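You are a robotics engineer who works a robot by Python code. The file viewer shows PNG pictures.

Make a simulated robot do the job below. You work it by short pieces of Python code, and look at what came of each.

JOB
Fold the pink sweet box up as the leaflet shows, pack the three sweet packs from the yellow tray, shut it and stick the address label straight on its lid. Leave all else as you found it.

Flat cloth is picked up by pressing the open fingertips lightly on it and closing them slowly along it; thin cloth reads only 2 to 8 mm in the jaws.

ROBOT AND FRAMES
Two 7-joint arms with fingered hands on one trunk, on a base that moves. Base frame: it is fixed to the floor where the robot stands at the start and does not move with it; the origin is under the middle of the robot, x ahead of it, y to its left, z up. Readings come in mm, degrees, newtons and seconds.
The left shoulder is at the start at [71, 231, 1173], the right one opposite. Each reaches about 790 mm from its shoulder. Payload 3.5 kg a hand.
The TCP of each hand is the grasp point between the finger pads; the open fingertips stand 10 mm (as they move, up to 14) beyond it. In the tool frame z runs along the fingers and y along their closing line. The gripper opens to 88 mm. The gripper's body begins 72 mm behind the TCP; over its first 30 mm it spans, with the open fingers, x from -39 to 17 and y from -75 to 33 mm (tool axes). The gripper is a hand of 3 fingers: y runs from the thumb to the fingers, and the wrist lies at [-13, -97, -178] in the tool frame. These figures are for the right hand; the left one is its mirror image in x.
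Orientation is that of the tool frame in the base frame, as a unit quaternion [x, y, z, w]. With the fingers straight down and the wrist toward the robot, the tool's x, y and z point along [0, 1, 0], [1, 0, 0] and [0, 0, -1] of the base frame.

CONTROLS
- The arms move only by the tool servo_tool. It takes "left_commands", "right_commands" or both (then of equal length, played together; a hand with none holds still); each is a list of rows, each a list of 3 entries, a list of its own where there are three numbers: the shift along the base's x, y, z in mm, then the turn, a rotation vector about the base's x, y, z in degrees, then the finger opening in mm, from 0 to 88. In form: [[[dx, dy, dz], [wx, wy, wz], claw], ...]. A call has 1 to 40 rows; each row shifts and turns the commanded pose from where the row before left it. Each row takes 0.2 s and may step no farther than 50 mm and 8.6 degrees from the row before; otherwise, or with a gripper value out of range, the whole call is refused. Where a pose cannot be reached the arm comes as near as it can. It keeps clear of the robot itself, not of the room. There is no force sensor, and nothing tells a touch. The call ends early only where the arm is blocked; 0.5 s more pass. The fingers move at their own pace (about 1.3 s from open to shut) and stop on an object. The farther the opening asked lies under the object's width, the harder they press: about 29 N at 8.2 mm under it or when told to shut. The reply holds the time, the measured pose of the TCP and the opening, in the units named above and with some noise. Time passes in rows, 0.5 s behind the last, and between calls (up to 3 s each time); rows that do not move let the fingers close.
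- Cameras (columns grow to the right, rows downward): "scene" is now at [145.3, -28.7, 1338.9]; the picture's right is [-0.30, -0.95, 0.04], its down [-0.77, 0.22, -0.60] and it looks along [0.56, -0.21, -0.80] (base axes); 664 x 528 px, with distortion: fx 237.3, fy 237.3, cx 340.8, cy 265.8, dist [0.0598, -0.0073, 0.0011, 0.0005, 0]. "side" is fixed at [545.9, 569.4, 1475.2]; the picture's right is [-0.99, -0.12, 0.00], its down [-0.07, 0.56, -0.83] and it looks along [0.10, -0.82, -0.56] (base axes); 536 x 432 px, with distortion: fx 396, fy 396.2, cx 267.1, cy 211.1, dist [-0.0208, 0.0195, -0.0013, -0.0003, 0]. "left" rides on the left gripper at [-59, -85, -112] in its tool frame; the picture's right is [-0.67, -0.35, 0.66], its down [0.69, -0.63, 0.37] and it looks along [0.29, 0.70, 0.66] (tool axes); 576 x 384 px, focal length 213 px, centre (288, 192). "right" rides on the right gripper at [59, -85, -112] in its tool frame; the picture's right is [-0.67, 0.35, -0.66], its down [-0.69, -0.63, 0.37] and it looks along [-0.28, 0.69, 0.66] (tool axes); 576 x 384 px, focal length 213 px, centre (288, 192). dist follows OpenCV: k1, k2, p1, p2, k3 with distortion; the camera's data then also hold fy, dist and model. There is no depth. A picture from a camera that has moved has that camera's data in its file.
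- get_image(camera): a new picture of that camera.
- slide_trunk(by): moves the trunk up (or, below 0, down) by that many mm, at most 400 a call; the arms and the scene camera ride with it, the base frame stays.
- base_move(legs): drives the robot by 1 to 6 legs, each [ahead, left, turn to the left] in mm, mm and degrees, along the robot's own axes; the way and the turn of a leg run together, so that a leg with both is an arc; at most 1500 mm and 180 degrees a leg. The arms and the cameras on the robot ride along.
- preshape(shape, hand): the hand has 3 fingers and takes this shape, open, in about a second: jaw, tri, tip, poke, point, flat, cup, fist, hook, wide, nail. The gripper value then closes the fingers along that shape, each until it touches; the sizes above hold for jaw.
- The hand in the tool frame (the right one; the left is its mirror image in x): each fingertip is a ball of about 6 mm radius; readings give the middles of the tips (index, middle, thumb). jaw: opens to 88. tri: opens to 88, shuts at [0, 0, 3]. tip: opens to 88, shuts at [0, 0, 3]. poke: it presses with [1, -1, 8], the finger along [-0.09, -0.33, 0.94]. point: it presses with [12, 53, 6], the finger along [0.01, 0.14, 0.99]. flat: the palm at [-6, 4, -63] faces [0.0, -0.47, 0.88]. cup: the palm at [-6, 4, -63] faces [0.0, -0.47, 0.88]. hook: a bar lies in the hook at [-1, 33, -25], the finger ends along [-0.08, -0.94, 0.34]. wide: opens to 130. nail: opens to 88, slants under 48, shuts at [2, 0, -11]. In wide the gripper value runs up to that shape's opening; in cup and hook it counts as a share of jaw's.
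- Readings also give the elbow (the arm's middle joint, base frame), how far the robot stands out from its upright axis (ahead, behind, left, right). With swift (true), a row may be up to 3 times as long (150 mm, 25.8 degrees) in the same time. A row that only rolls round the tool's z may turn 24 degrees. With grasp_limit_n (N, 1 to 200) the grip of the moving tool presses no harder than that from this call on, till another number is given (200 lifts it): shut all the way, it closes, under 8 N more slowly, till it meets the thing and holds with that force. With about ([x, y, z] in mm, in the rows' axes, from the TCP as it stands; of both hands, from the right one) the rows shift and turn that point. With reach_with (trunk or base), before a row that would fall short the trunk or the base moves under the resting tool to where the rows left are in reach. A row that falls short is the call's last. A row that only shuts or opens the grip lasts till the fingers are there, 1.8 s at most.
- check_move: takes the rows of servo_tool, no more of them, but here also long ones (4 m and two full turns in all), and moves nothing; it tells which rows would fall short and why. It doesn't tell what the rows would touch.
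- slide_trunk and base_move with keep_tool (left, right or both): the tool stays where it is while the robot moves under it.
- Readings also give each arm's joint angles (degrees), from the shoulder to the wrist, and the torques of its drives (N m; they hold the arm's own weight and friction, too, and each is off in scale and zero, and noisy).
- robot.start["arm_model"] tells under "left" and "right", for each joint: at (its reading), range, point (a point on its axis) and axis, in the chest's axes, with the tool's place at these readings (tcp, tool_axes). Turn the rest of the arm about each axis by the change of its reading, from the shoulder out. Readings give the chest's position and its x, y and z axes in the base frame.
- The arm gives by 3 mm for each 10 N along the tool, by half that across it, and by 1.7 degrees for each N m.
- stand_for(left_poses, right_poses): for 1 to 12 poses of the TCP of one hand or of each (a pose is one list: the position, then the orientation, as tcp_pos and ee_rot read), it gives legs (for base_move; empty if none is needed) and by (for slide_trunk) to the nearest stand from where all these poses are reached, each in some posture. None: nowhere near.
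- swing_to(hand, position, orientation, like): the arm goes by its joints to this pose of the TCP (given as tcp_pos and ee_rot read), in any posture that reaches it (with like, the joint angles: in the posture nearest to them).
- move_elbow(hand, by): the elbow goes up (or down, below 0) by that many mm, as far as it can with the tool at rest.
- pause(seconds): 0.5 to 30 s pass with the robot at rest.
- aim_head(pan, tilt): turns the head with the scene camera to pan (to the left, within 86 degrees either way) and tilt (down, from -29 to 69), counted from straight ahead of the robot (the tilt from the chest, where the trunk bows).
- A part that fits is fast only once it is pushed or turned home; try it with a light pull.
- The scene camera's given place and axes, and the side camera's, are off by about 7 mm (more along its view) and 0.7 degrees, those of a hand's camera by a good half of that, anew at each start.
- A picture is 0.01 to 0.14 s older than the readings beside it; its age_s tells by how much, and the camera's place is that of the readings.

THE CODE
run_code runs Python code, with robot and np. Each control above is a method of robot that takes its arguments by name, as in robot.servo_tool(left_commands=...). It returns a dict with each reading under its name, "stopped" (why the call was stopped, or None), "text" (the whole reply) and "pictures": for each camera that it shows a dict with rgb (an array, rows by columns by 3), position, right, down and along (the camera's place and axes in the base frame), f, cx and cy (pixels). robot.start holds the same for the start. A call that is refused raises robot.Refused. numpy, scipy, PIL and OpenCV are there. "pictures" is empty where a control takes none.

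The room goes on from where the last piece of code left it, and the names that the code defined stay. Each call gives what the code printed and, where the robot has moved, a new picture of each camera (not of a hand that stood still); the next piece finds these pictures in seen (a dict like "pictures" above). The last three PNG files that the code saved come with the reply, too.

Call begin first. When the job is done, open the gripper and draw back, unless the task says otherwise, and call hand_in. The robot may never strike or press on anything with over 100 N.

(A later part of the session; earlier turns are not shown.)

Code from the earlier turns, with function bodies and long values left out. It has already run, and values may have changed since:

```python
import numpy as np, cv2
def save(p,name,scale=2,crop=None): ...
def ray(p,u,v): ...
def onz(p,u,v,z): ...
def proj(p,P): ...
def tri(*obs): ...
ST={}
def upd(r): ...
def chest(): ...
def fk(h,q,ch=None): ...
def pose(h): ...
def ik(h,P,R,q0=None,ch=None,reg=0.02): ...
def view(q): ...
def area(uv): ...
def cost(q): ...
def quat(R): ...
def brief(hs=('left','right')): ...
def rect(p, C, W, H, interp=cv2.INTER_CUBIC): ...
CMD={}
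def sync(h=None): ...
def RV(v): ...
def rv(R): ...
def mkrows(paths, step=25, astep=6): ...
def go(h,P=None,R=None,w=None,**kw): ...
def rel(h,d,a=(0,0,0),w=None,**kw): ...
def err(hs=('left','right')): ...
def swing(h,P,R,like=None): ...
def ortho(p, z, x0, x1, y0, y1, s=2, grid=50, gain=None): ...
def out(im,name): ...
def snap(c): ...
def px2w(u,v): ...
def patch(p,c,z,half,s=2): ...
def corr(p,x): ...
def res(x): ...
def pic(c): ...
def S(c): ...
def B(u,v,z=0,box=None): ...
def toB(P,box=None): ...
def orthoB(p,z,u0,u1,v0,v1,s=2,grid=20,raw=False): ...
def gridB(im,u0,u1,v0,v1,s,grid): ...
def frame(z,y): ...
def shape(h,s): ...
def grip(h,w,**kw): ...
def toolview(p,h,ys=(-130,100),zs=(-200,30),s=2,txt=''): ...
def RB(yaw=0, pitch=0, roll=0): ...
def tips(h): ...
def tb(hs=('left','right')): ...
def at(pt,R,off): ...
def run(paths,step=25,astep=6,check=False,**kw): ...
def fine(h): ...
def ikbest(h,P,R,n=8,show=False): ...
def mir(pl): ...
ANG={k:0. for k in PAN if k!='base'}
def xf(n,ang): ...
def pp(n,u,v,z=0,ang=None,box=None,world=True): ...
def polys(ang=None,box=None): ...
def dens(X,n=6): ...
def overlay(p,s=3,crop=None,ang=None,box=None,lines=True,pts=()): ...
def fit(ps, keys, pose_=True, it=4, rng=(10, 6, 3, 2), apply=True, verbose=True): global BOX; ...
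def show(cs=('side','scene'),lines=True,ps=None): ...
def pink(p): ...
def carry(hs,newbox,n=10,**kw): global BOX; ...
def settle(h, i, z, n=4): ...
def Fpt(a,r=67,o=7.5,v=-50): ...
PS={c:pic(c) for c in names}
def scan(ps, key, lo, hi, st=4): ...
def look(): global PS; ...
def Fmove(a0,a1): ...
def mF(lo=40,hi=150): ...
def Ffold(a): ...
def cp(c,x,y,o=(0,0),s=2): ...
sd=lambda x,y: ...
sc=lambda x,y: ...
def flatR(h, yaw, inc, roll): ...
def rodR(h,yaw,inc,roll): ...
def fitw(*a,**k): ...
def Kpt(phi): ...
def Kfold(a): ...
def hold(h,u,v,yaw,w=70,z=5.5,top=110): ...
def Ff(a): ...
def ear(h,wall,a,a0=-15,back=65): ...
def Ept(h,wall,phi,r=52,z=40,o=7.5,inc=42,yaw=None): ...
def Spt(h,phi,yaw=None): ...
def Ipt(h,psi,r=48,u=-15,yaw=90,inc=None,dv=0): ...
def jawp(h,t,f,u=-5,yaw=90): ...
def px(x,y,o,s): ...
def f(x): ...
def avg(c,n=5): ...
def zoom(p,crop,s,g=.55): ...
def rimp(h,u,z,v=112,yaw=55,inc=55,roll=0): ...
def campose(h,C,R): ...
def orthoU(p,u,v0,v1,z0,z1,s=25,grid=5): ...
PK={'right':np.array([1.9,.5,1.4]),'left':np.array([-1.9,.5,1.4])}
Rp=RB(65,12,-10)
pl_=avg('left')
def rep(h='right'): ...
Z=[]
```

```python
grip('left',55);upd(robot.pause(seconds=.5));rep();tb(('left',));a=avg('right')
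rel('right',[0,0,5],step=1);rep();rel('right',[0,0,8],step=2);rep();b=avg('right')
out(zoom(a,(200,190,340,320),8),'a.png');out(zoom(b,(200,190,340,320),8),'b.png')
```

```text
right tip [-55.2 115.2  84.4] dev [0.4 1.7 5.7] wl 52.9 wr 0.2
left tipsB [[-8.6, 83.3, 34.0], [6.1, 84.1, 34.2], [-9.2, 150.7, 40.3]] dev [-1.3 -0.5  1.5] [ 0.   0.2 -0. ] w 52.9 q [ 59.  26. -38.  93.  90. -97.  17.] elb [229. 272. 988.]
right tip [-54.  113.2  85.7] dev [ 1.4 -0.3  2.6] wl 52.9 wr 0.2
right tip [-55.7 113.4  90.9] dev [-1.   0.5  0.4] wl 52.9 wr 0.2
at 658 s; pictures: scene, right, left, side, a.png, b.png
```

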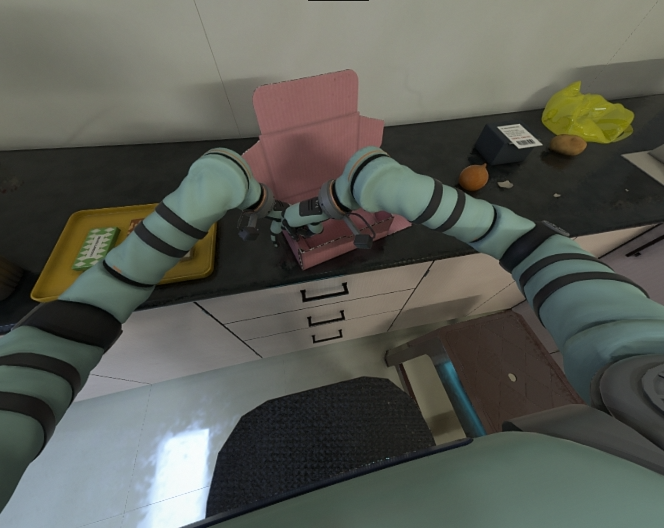

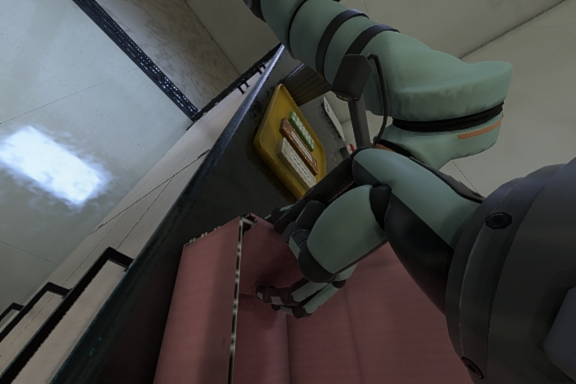

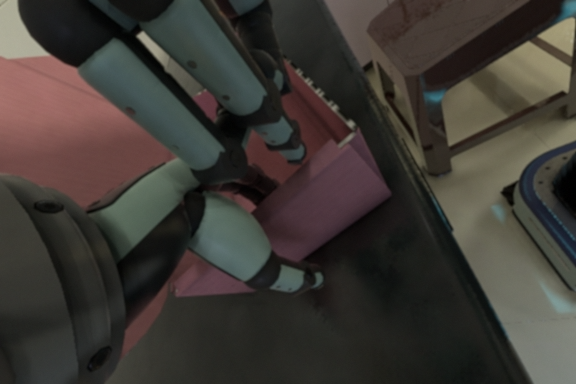

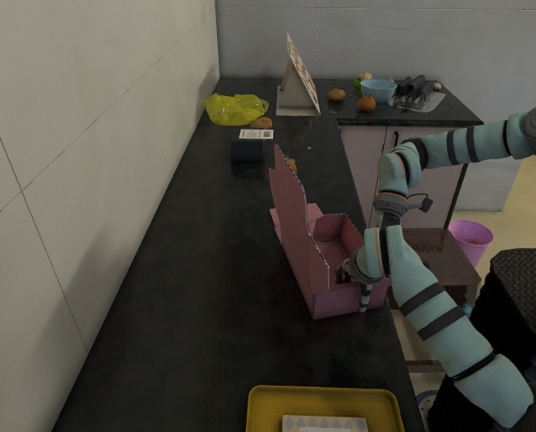

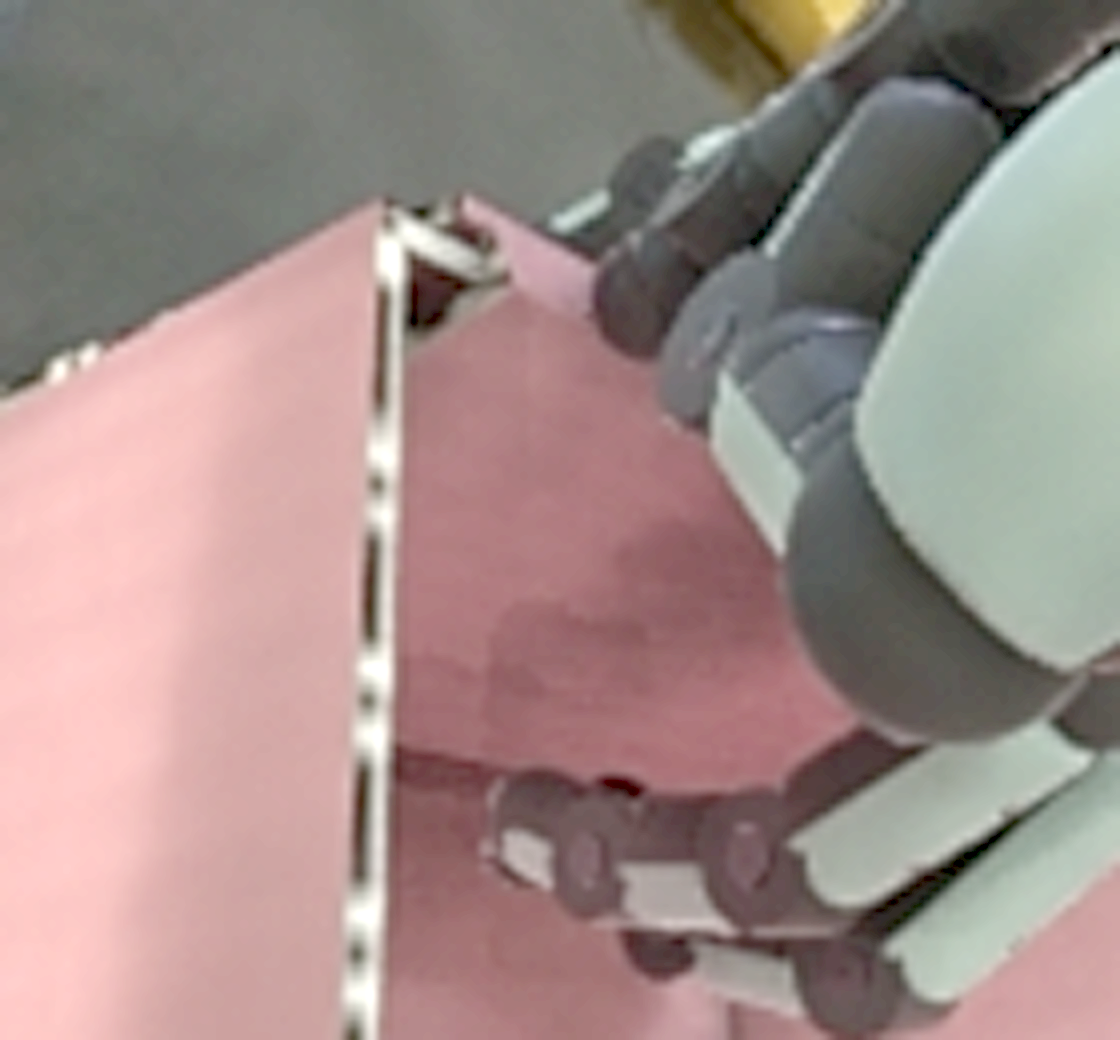

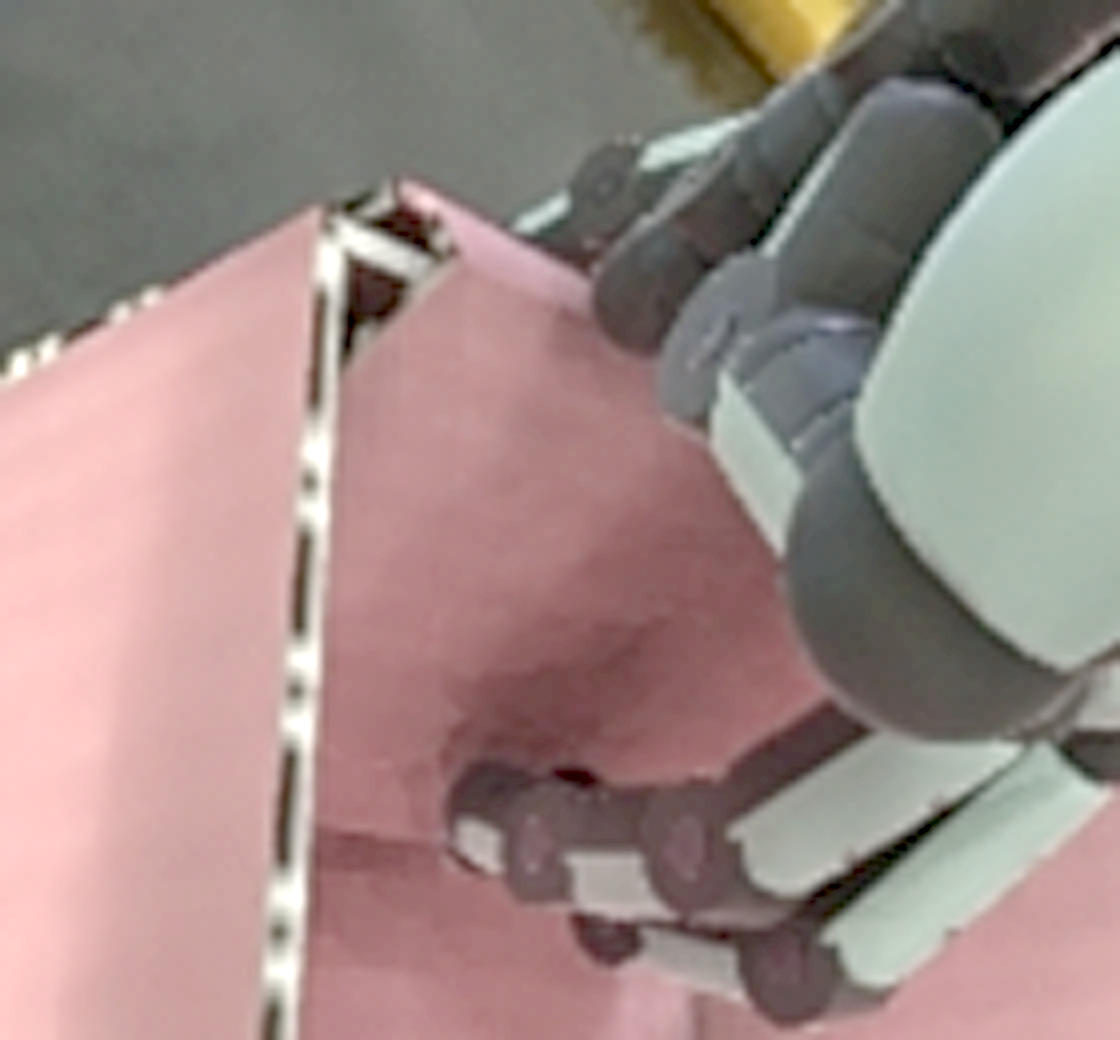

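```python
run({'right':[(*at(B(-58,110,125),Rp,PK['right']),None),(*at(B(-60,20,150),Rp,PK['right']),None)]},step=15)
for F_ in (1,2,3,4):
    grip('left',0,grasp_limit_n=F_);upd(robot.pause(seconds=2));print(F_,ST['left_width'],toB(tips('left')).round(1).tolist())
ps=look();fitw(ps,['F','K'],pose_=True)
```

```text
1 13.8 [[-10.2, 107.6, 35.4], [5.0, 107.3, 34.4], [-8.0, 134.0, 38.6]]
2 10.1 [[-11.1, 110.6, 35.6], [4.1, 110.7, 35.0], [-8.1, 131.7, 38.4]]
3 7.3 [[-10.7, 111.6, 35.9], [4.3, 111.3, 35.1], [-7.0, 131.5, 39.0]]
4 7.0 [[-11.2, 111.5, 35.9], [3.7, 111.5, 34.9], [-7.0, 131.5, 38.9]]
fit [ 482.2 -106.9   20.4] {'F': np.float64(85.5), 'K': np.float64(83.4)} n 710 med 0.64
at 672 s; pictures: scene, right, left, side
```

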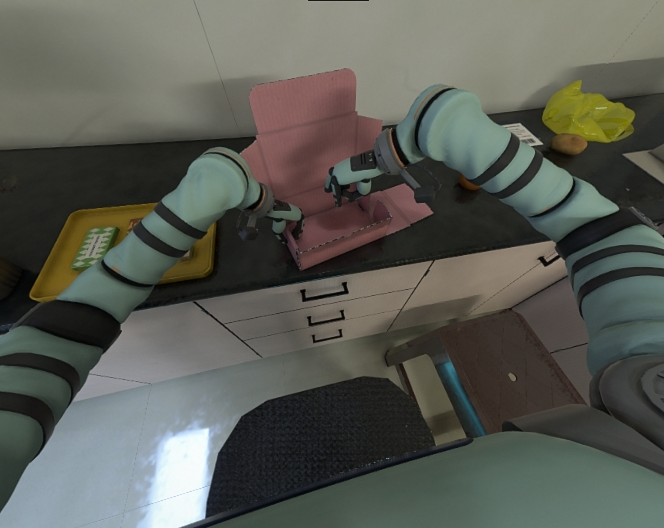

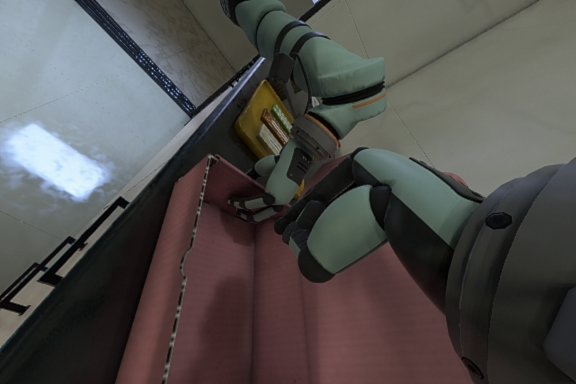

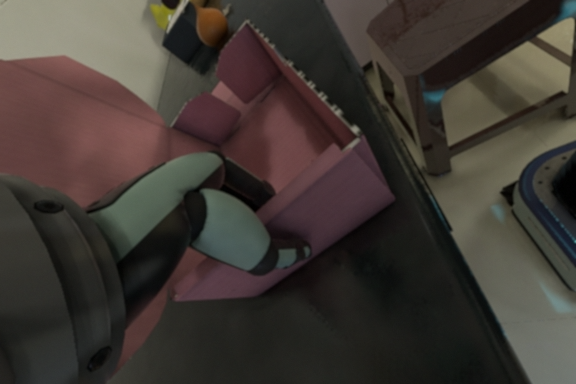

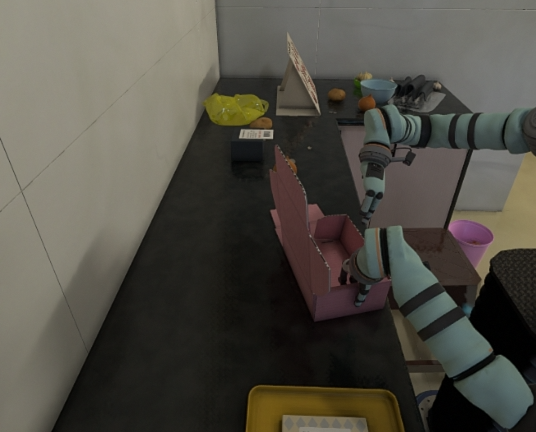

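```python
run({'right':[(B(-30,-60,160),RB(35,0),None)]},step=20)
shape('right','tip')
run({'right':[(B(-5,-115,125),RB(0,0),66),(B(0,-115,95),RB(0,0),66)]},step=20);fine('right')
ps=look();fitw(ps,['F','K'],pose_=True);show(('side','left','right'),ps=PS);tb()
```

```text
fit [ 482.3 -107.4   20.1] {'F': np.float64(85.9), 'K': np.float64(83.5)} n 720 med 0.63
left tipsB [[-11.0, 106.3, 35.4], [3.9, 105.9, 35.5], [-7.2, 125.6, 36.6]] dev [-0.5 -0.3  0.4] [ 0.   0.2 -0. ] w 5.1 q [ 59.  26. -38.  93.  90. -97.  18.] elb [226. 272. 988.]
right tipsB [[39.4, -113.3, 91.5], [-1.9, -121.6, 134.5], [-39.5, -114.5, 91.6]] dev [ 0.2  0.6 -0.9] [-0.2  0.3  0.2] w 67.8 q [ 64.  62. -48. 104.  81. -81.  62.] elb [ 256. -482. 1096.]
at 677 s; pictures: scene, right, side, a.png, b.png, c.png
```

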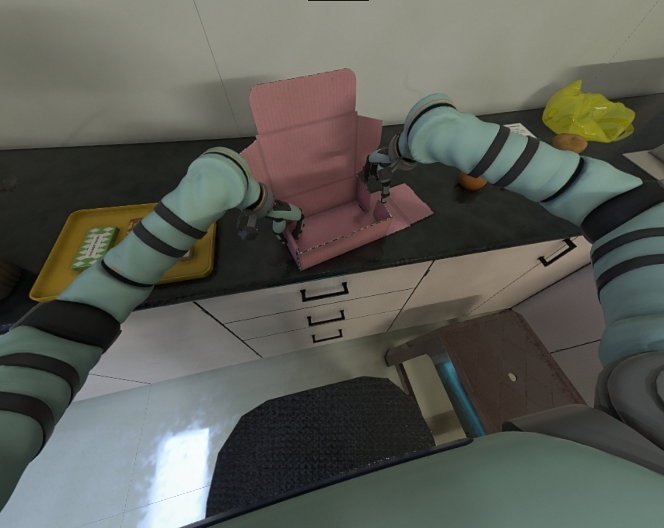

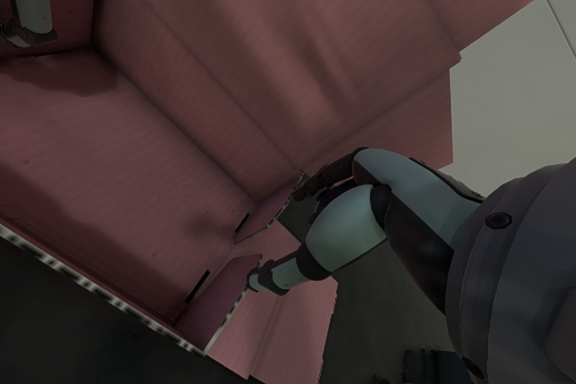

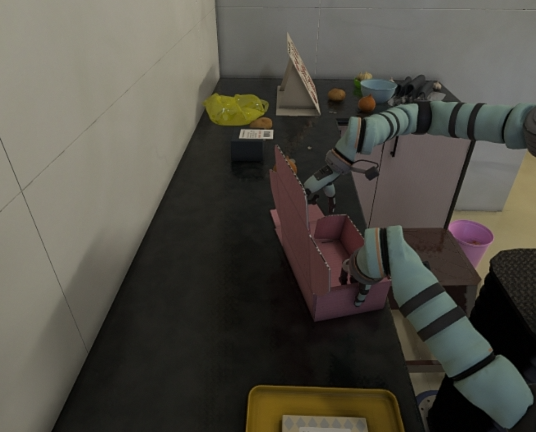

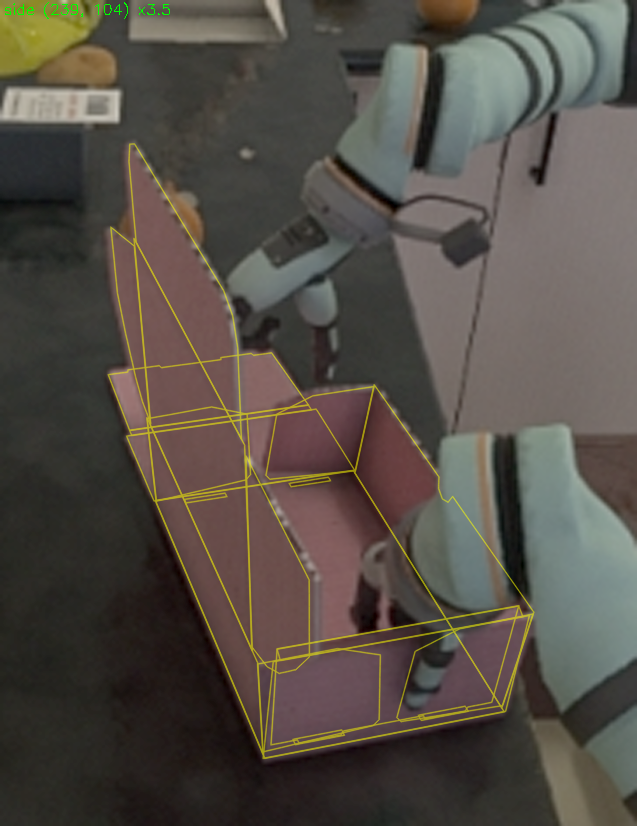

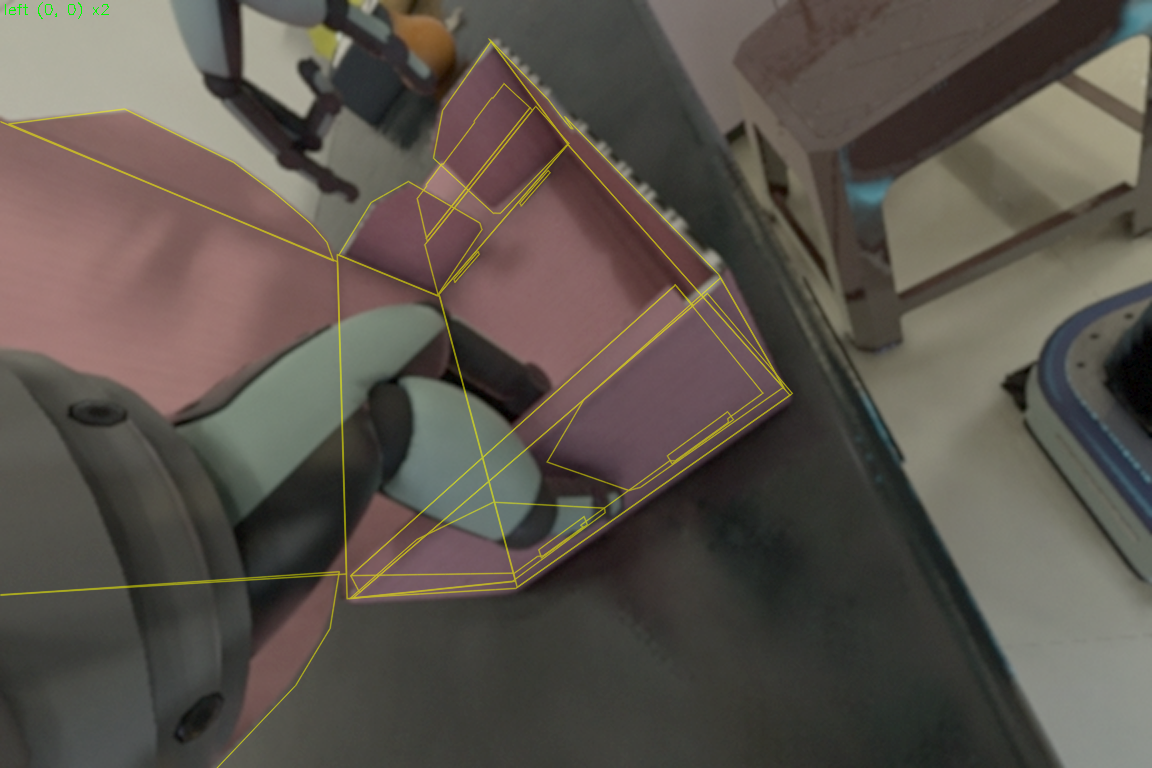

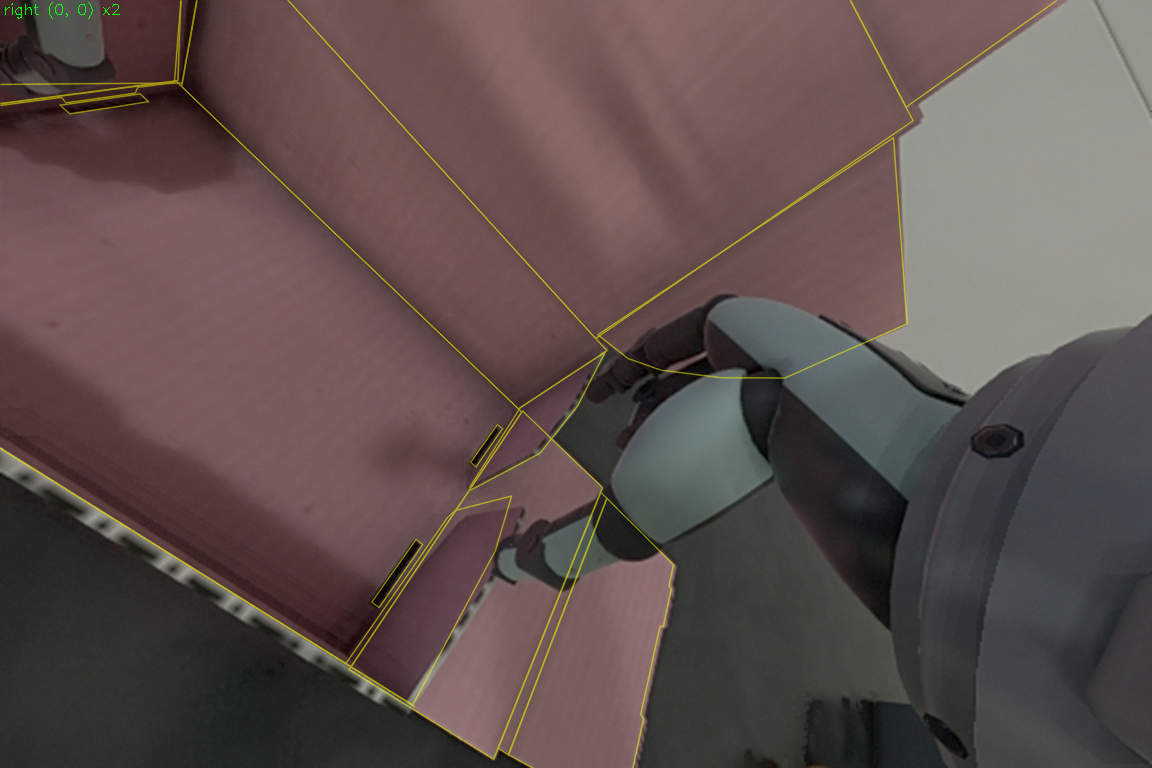

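```python
ANG['fer']=86;ANG['ker']=92
Re=RB(2,1.0)
go('right',B(0,-116,90),Re,68,step=3);fine('right');o=CMD['right'][0]-B(0,-116,90)
go('right',B(0,-116,84)+o,None,68,step=1.5);tb(('right',))
grip('left',16,grasp_limit_n=10)
def fk_():
    ps=look();fitw(ps,['F','K'],pose_=False);tb(('right',))
for z,w in ((82,64),(80,60)):
    go('right',B(0,-116,z)+o,None,w,step=1);fk_()
show(('side','left','right'),ps=PS)
```

```text
right tipsB [[41.6, -115.1, 82.4], [-2.1, -124.6, 125.5], [-39.1, -118.7, 82.0]] dev [ 1.3 -0.9  1.1] [-0.4  0.3  0.1] w 69.0 q [ 62.  62. -47. 104.  79. -78.  59.] elb [ 252. -486. 1087.]
fit [ 482.3 -107.4   20.1] {'F': np.float64(89.7), 'K': np.float64(83.0)} n 705 med 0.67
right tipsB [[25.9, -114.9, 78.5], [-2.6, -124.3, 123.6], [-25.4, -117.8, 79.1]] dev [ 0.6 -0.6  0.9] [-0.2  0.1  0.2] w 39.2 q [ 61.  62. -47. 104.  78. -77.  59.] elb [ 250. -490. 1087.]
fit [ 482.3 -107.4   20.1] {'F': np.float64(85.0), 'K': np.float64(88.7)} n 626 med 0.72
right tipsB [[39.0, -115.7, 79.5], [-2.9, -122.7, 120.4], [-37.7, -117.3, 78.2]] dev [1.1 0.  2. ] [ 0.1 -0.5 -0.4] w 63.3 q [ 61.  62. -47. 105.  77. -77.  60.] elb [ 253. -488. 1086.]
at 683 s; pictures: scene, right, left, side, a.png, b.png, c.png
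```

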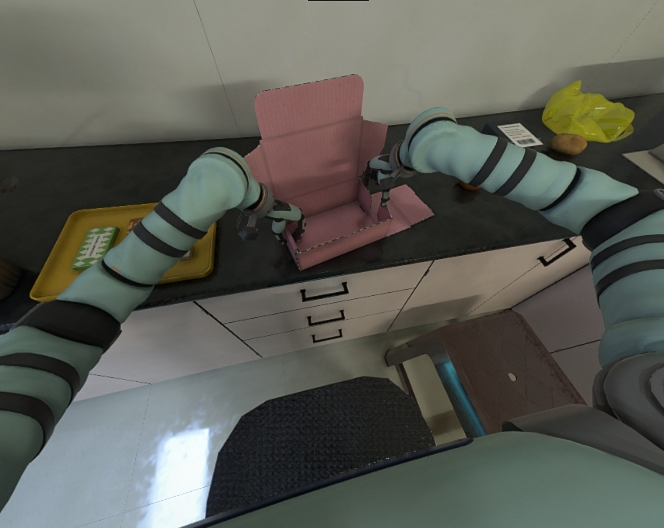

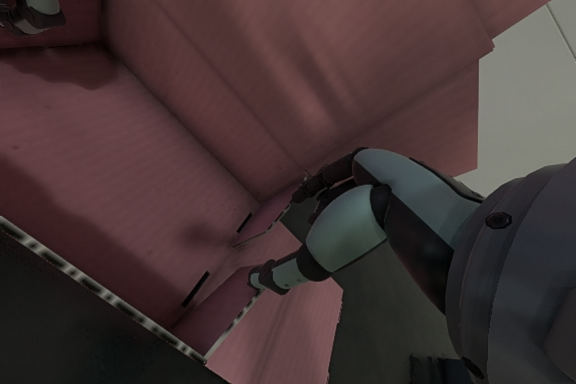

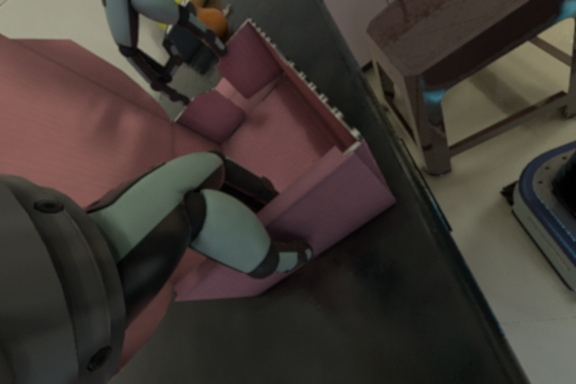

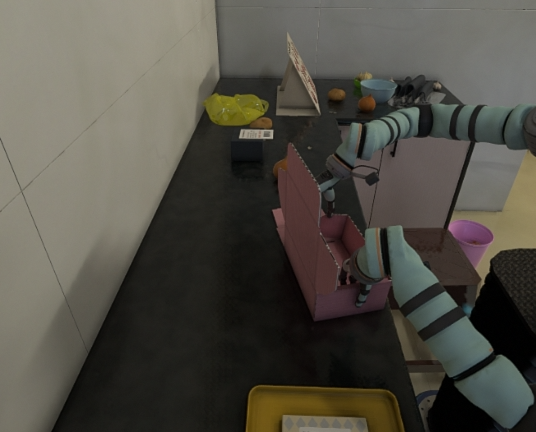

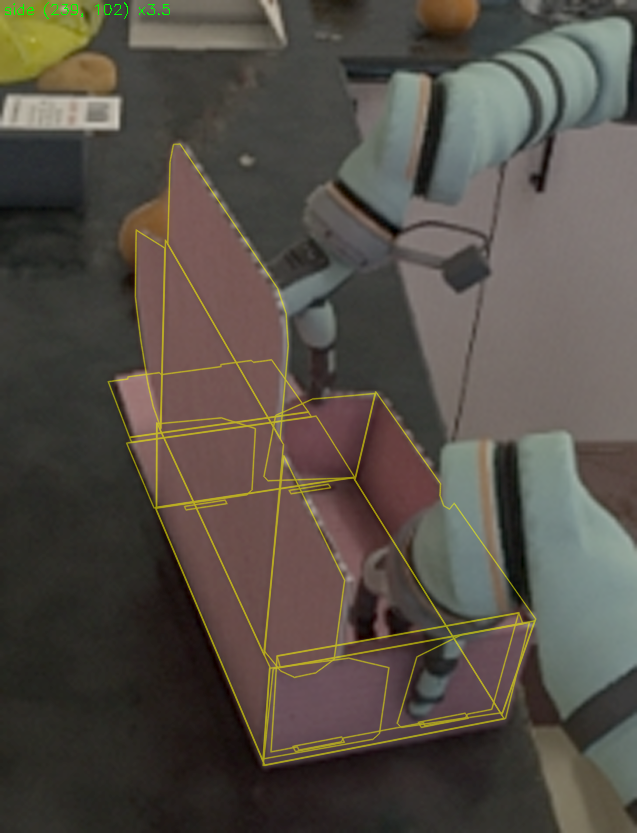

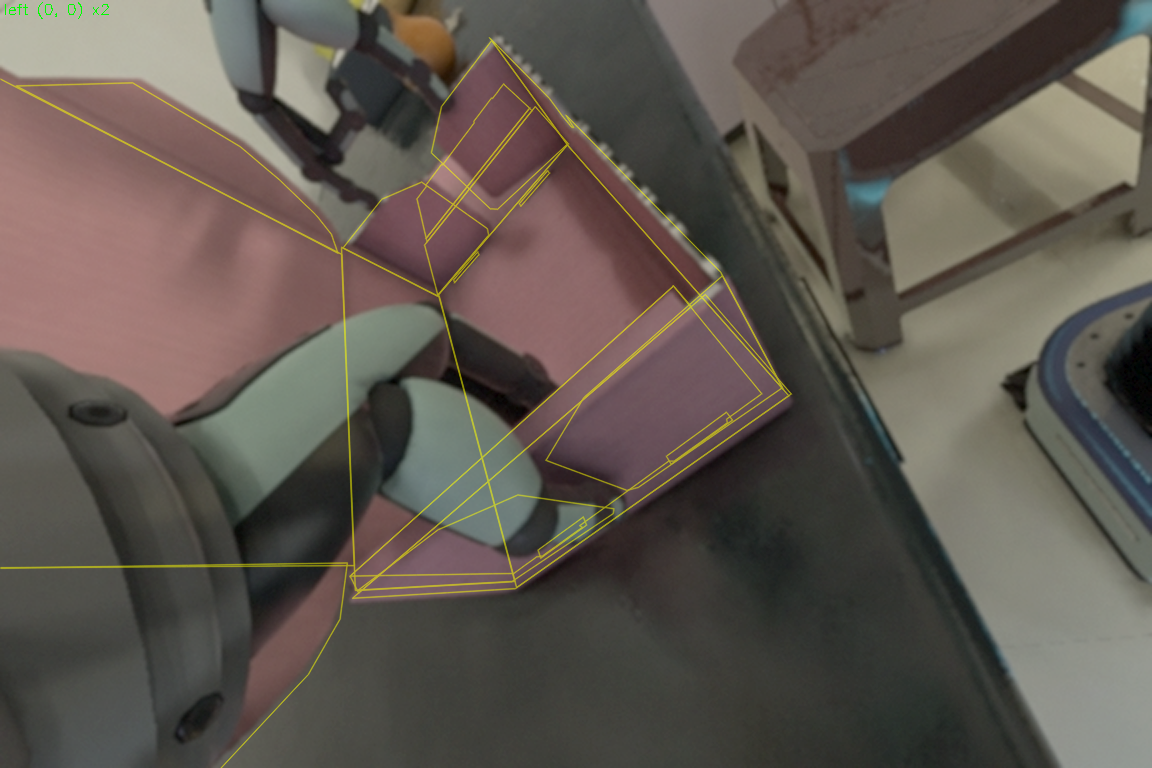

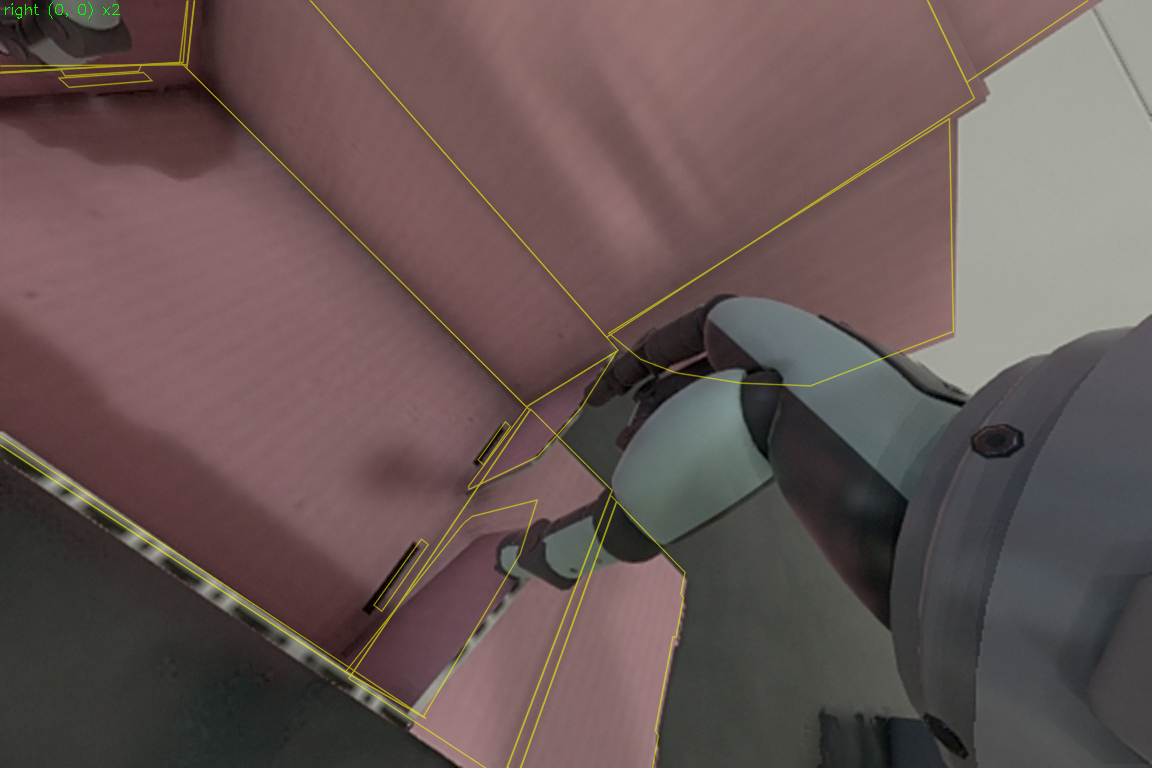

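```python
grip('left',0,grasp_limit_n=6);upd(robot.pause(seconds=1));tb(('left',))
rel('right',[0,0,25],step=3)
ANG['fer']=80
ps=look();fitw(ps,['F','K','fer'],pose_=True);show(('side','right'),ps=PS);out(zoom(avg('left'),(290,110,400,200),10),'c.png');tb()
```

```text
left tipsB [[-12.0, 105.0, 34.5], [2.5, 103.6, 36.1], [-8.4, 123.8, 37.9]] dev [-1.7  0.1 -0.1] [ 0.   0.2 -0. ] w 9.5 q [ 59.  26. -38.  93.  90. -97.  18.] elb [226. 272. 988.]
fit [ 482.9 -109.4   19.8] {'F': np.float64(85.8), 'K': np.float64(88.5), 'fer': np.float64(75.8)} n 658 med 0.48
left tipsB [[-12.2, 107.2, 33.9], [2.3, 105.9, 35.5], [-8.6, 126.0, 37.3]] dev [-1.6  0.2 -0.7] [ 0.   0.2 -0. ] w 9.5 q [ 59.  26. -38.  93.  90. -97.  18.] elb [226. 272. 988.]
right tipsB [[40.3, -115.3, 101.5], [-1.8, -123.1, 142.7], [-36.8, -117.8, 100.7]] dev [ 1.5 -2.3 -0.7] [ 0.1 -0.2 -0.3] w 65.4 q [ 63.  63. -47. 105.  81. -79.  60.] elb [ 251. -489. 1099.]
at 687 s; pictures: scene, right, left, side, a.png, b.png, c.png
```

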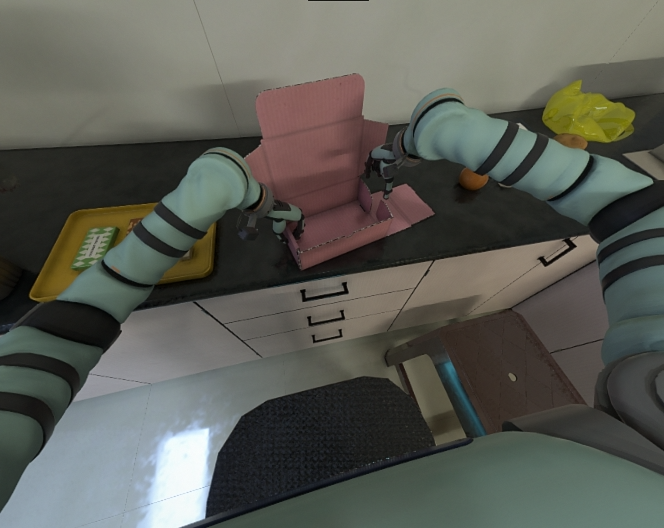

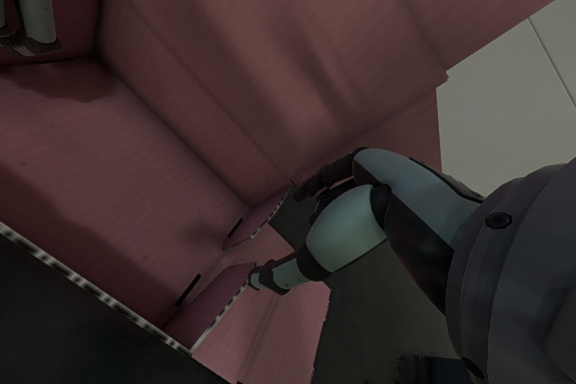

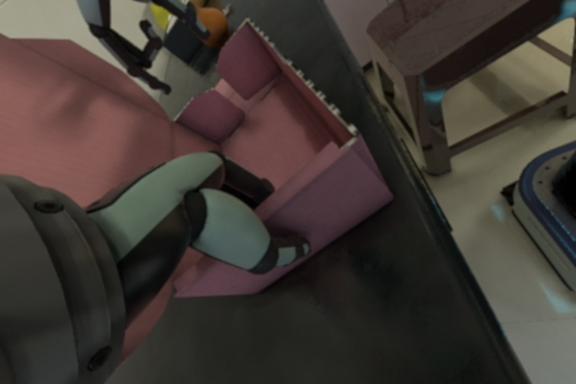

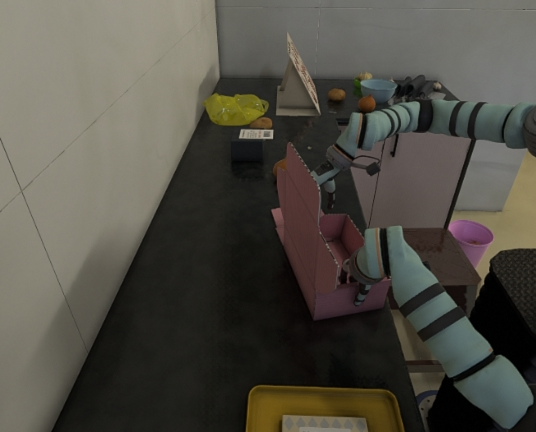

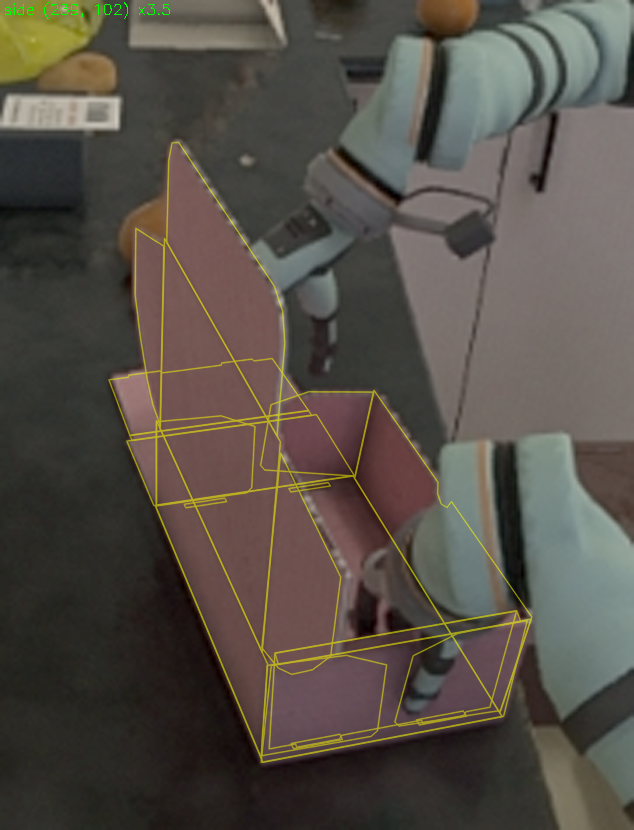

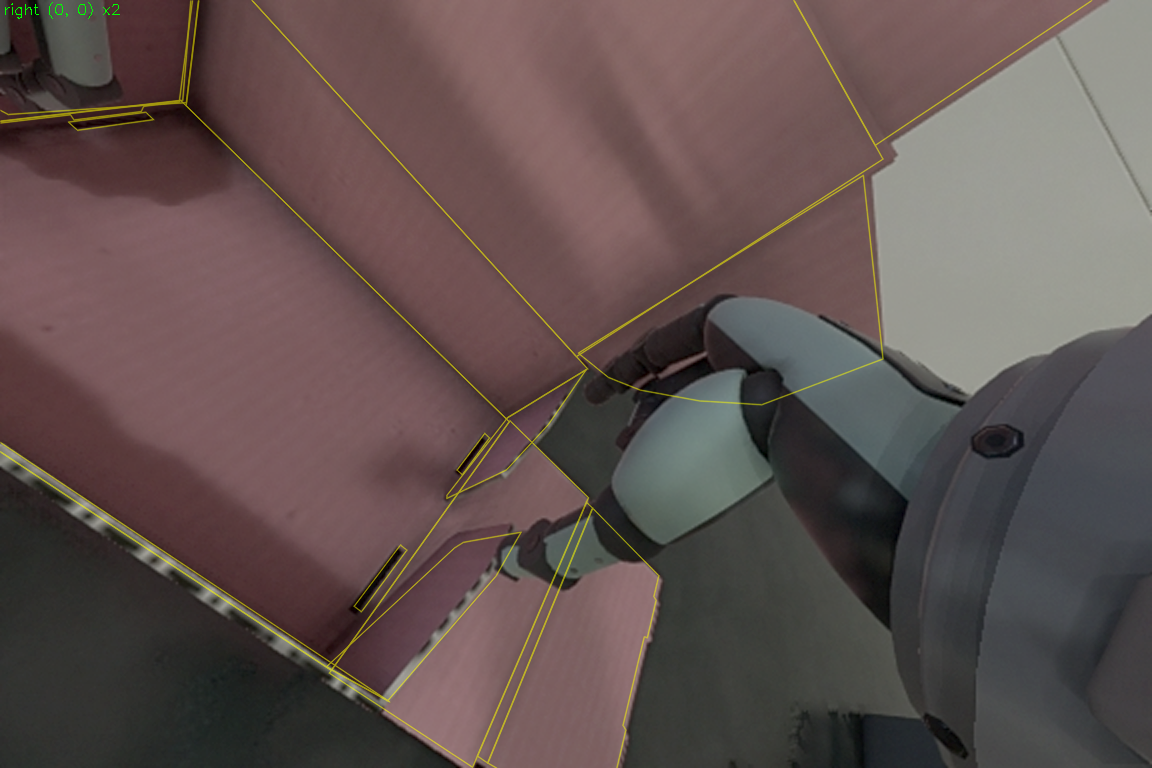

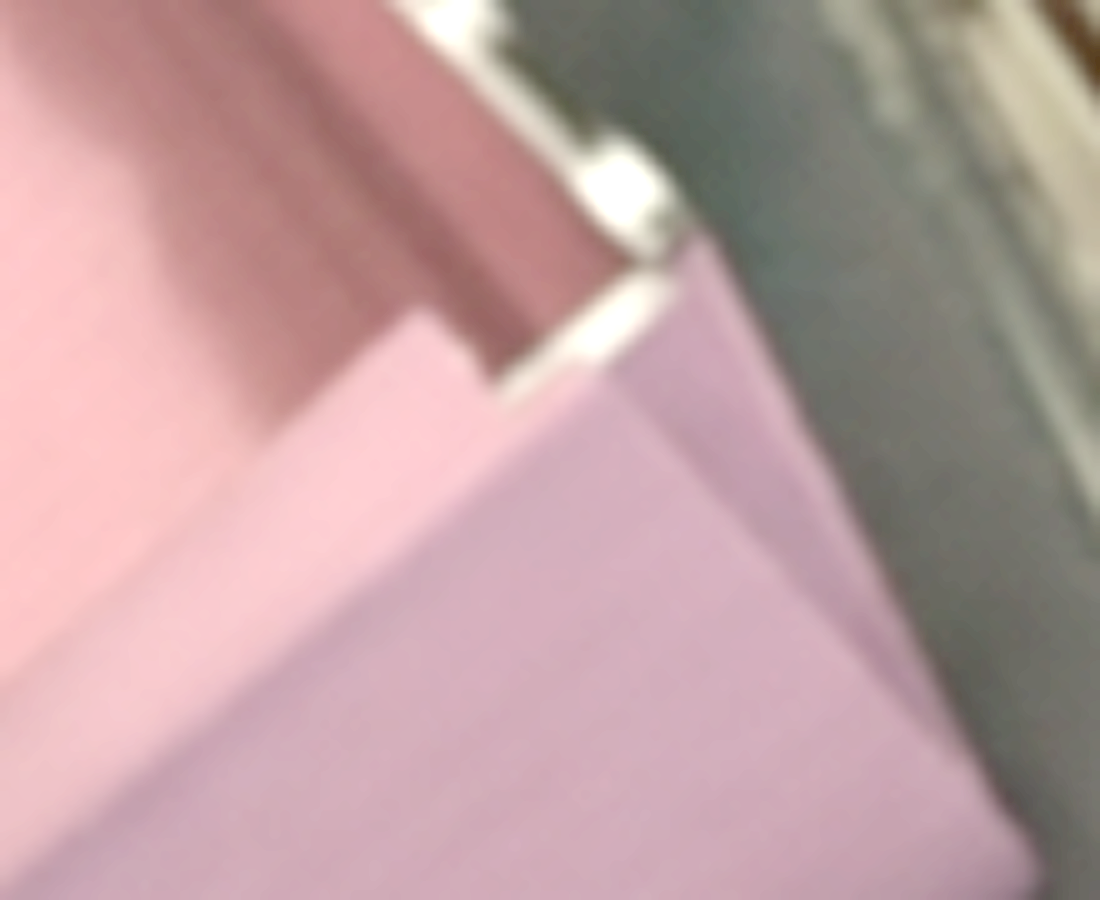

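```python
ANG['F']=84.5;ANG['fer']=79
run({'right':[(B(-30,-100,150),RB(5,10),None)]},step=20)
shape('right','poke')
grip('left',0,grasp_limit_n=4)
Rf=RB(10,35)
run({'right':[(*at(B(-90,20,140),Rf,PK['right']),None),(*at(B(-102,100,100),Rf,PK['right']),None),(*at(B(-100,104,64),Rf,PK['right']),None)]},step=20);fine('right')
o=CMD['right'][0]-at(B(-100,104,64),Rf,PK['right'])[0]
for u in (-88,-85,-82):
    go('right',at(B(u,104,64),Rf,PK['right'])[0]+o,step=1.5);rep();ps=look();fitw(ps,['F','K'],pose_=True,apply=False)
out(zoom(avg('left'),(290,110,400,200),10),'c.png')
```

```text
right tip [-88.7 104.2  61.8] dev [-0.9 -0.1 -1.2] wl 6.2 wr 0.0
fit [ 483.3 -108.8   19.6] {'F': np.float64(86.1), 'K': np.float64(88.8)} n 668 med 0.54
right tip [-86.2 104.6  62. ] dev [-1.3  0.6 -1.8] wl 6.2 wr 0.0
fit [ 483.2 -108.6   19.6] {'F': np.float64(86.5), 'K': np.float64(88.7)} n 672 med 0.51
right tip [-83.2 103.4  62.6] dev [-1.4 -0.6 -1.2] wl 6.2 wr 0.0
fit [ 482.8 -108.1   19.5] {'F': np.float64(88.6), 'K': np.float64(88.5)} n 696 med 0.56
at 699 s; pictures: scene, right, left, side, c.png
```

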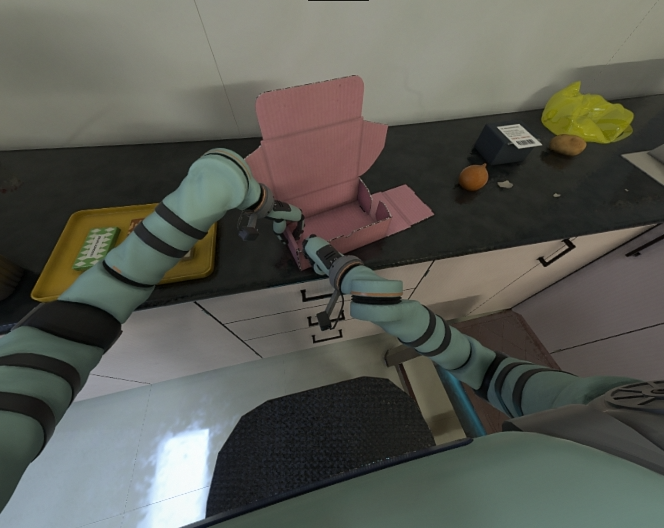

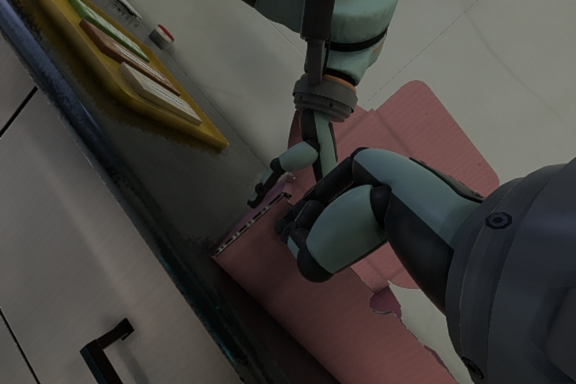

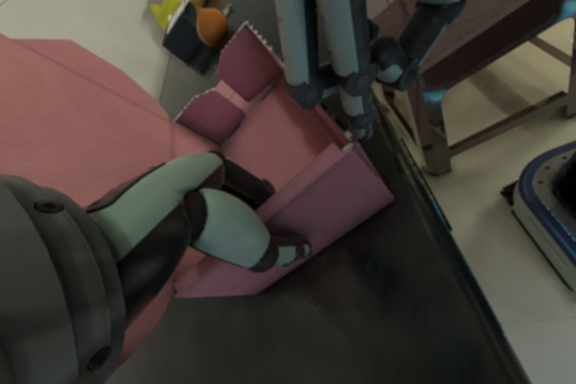

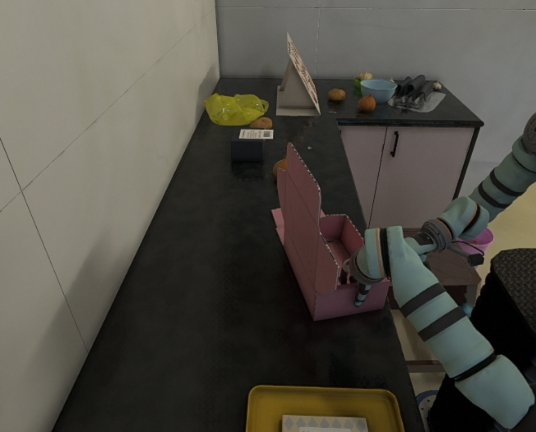

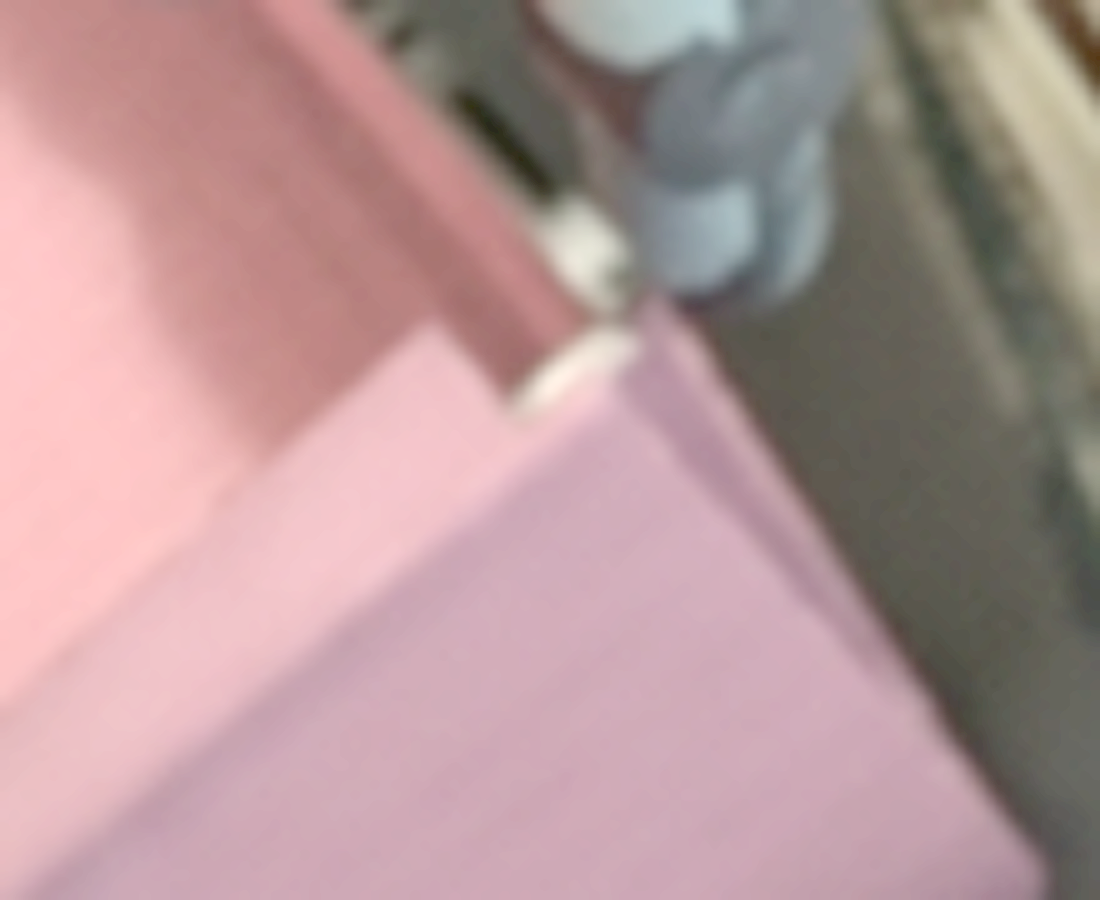

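```python
go('right',at(B(-80,104,64),Rf,PK['right'])[0]+o,step=1);rep()
run({'right':[(*at(B(-95,104,66),Rf,PK['right']),None),(*at(B(-95,100,110),Rf,PK['right']),None)]},step=10)
ps=look();fitw(ps,['F','K'],pose_=True)
Rp=RB(55,12,-12)
run({'right':[(*at(B(-66,110,115),Rp,PK['right']),None),(*at(B(-58,112.5,96),Rp,PK['right']),None)]},step=10);fine('right');tb()
pl_=avg('left');out(overlay(pl_,8,crop=(250,80,400,210),pts=[tips('right')[0],tips('right')[0]-[0,0,15]]),'b.png');Z=[pl_]
```

```text
right tip [-81.7 102.6  61.4] dev [-1.4 -1.1 -1.4] wl 6.2 wr 0.0
fit [ 483.1 -109.5   19.8] {'F': np.float64(90.0), 'K': np.float64(88.6)} n 742 med 0.59
left tipsB [[-11.8, 108.1, 35.4], [3.2, 107.4, 34.7], [-7.8, 125.8, 36.6]] dev [-1.3 -0.5 -0.2] [ 0.   0.2 -0. ] w 6.1 q [ 59.  26. -38.  93.  90. -97.  18.] elb [229. 270. 988.]
right tipsB [[-58.5, 112.9, 94.2], [-65.2, 102.3, 136.0], [-73.4, 110.8, 128.2]] dev [-0.7  0.6 -0.3] [ 0.2 -0.1  0.2] w 0.0 q [ 48.  31. -33. 121.  74. -88.  22.] elb [ 245. -382.  955.]
at 705 s; pictures: scene, right, side, b.png
```

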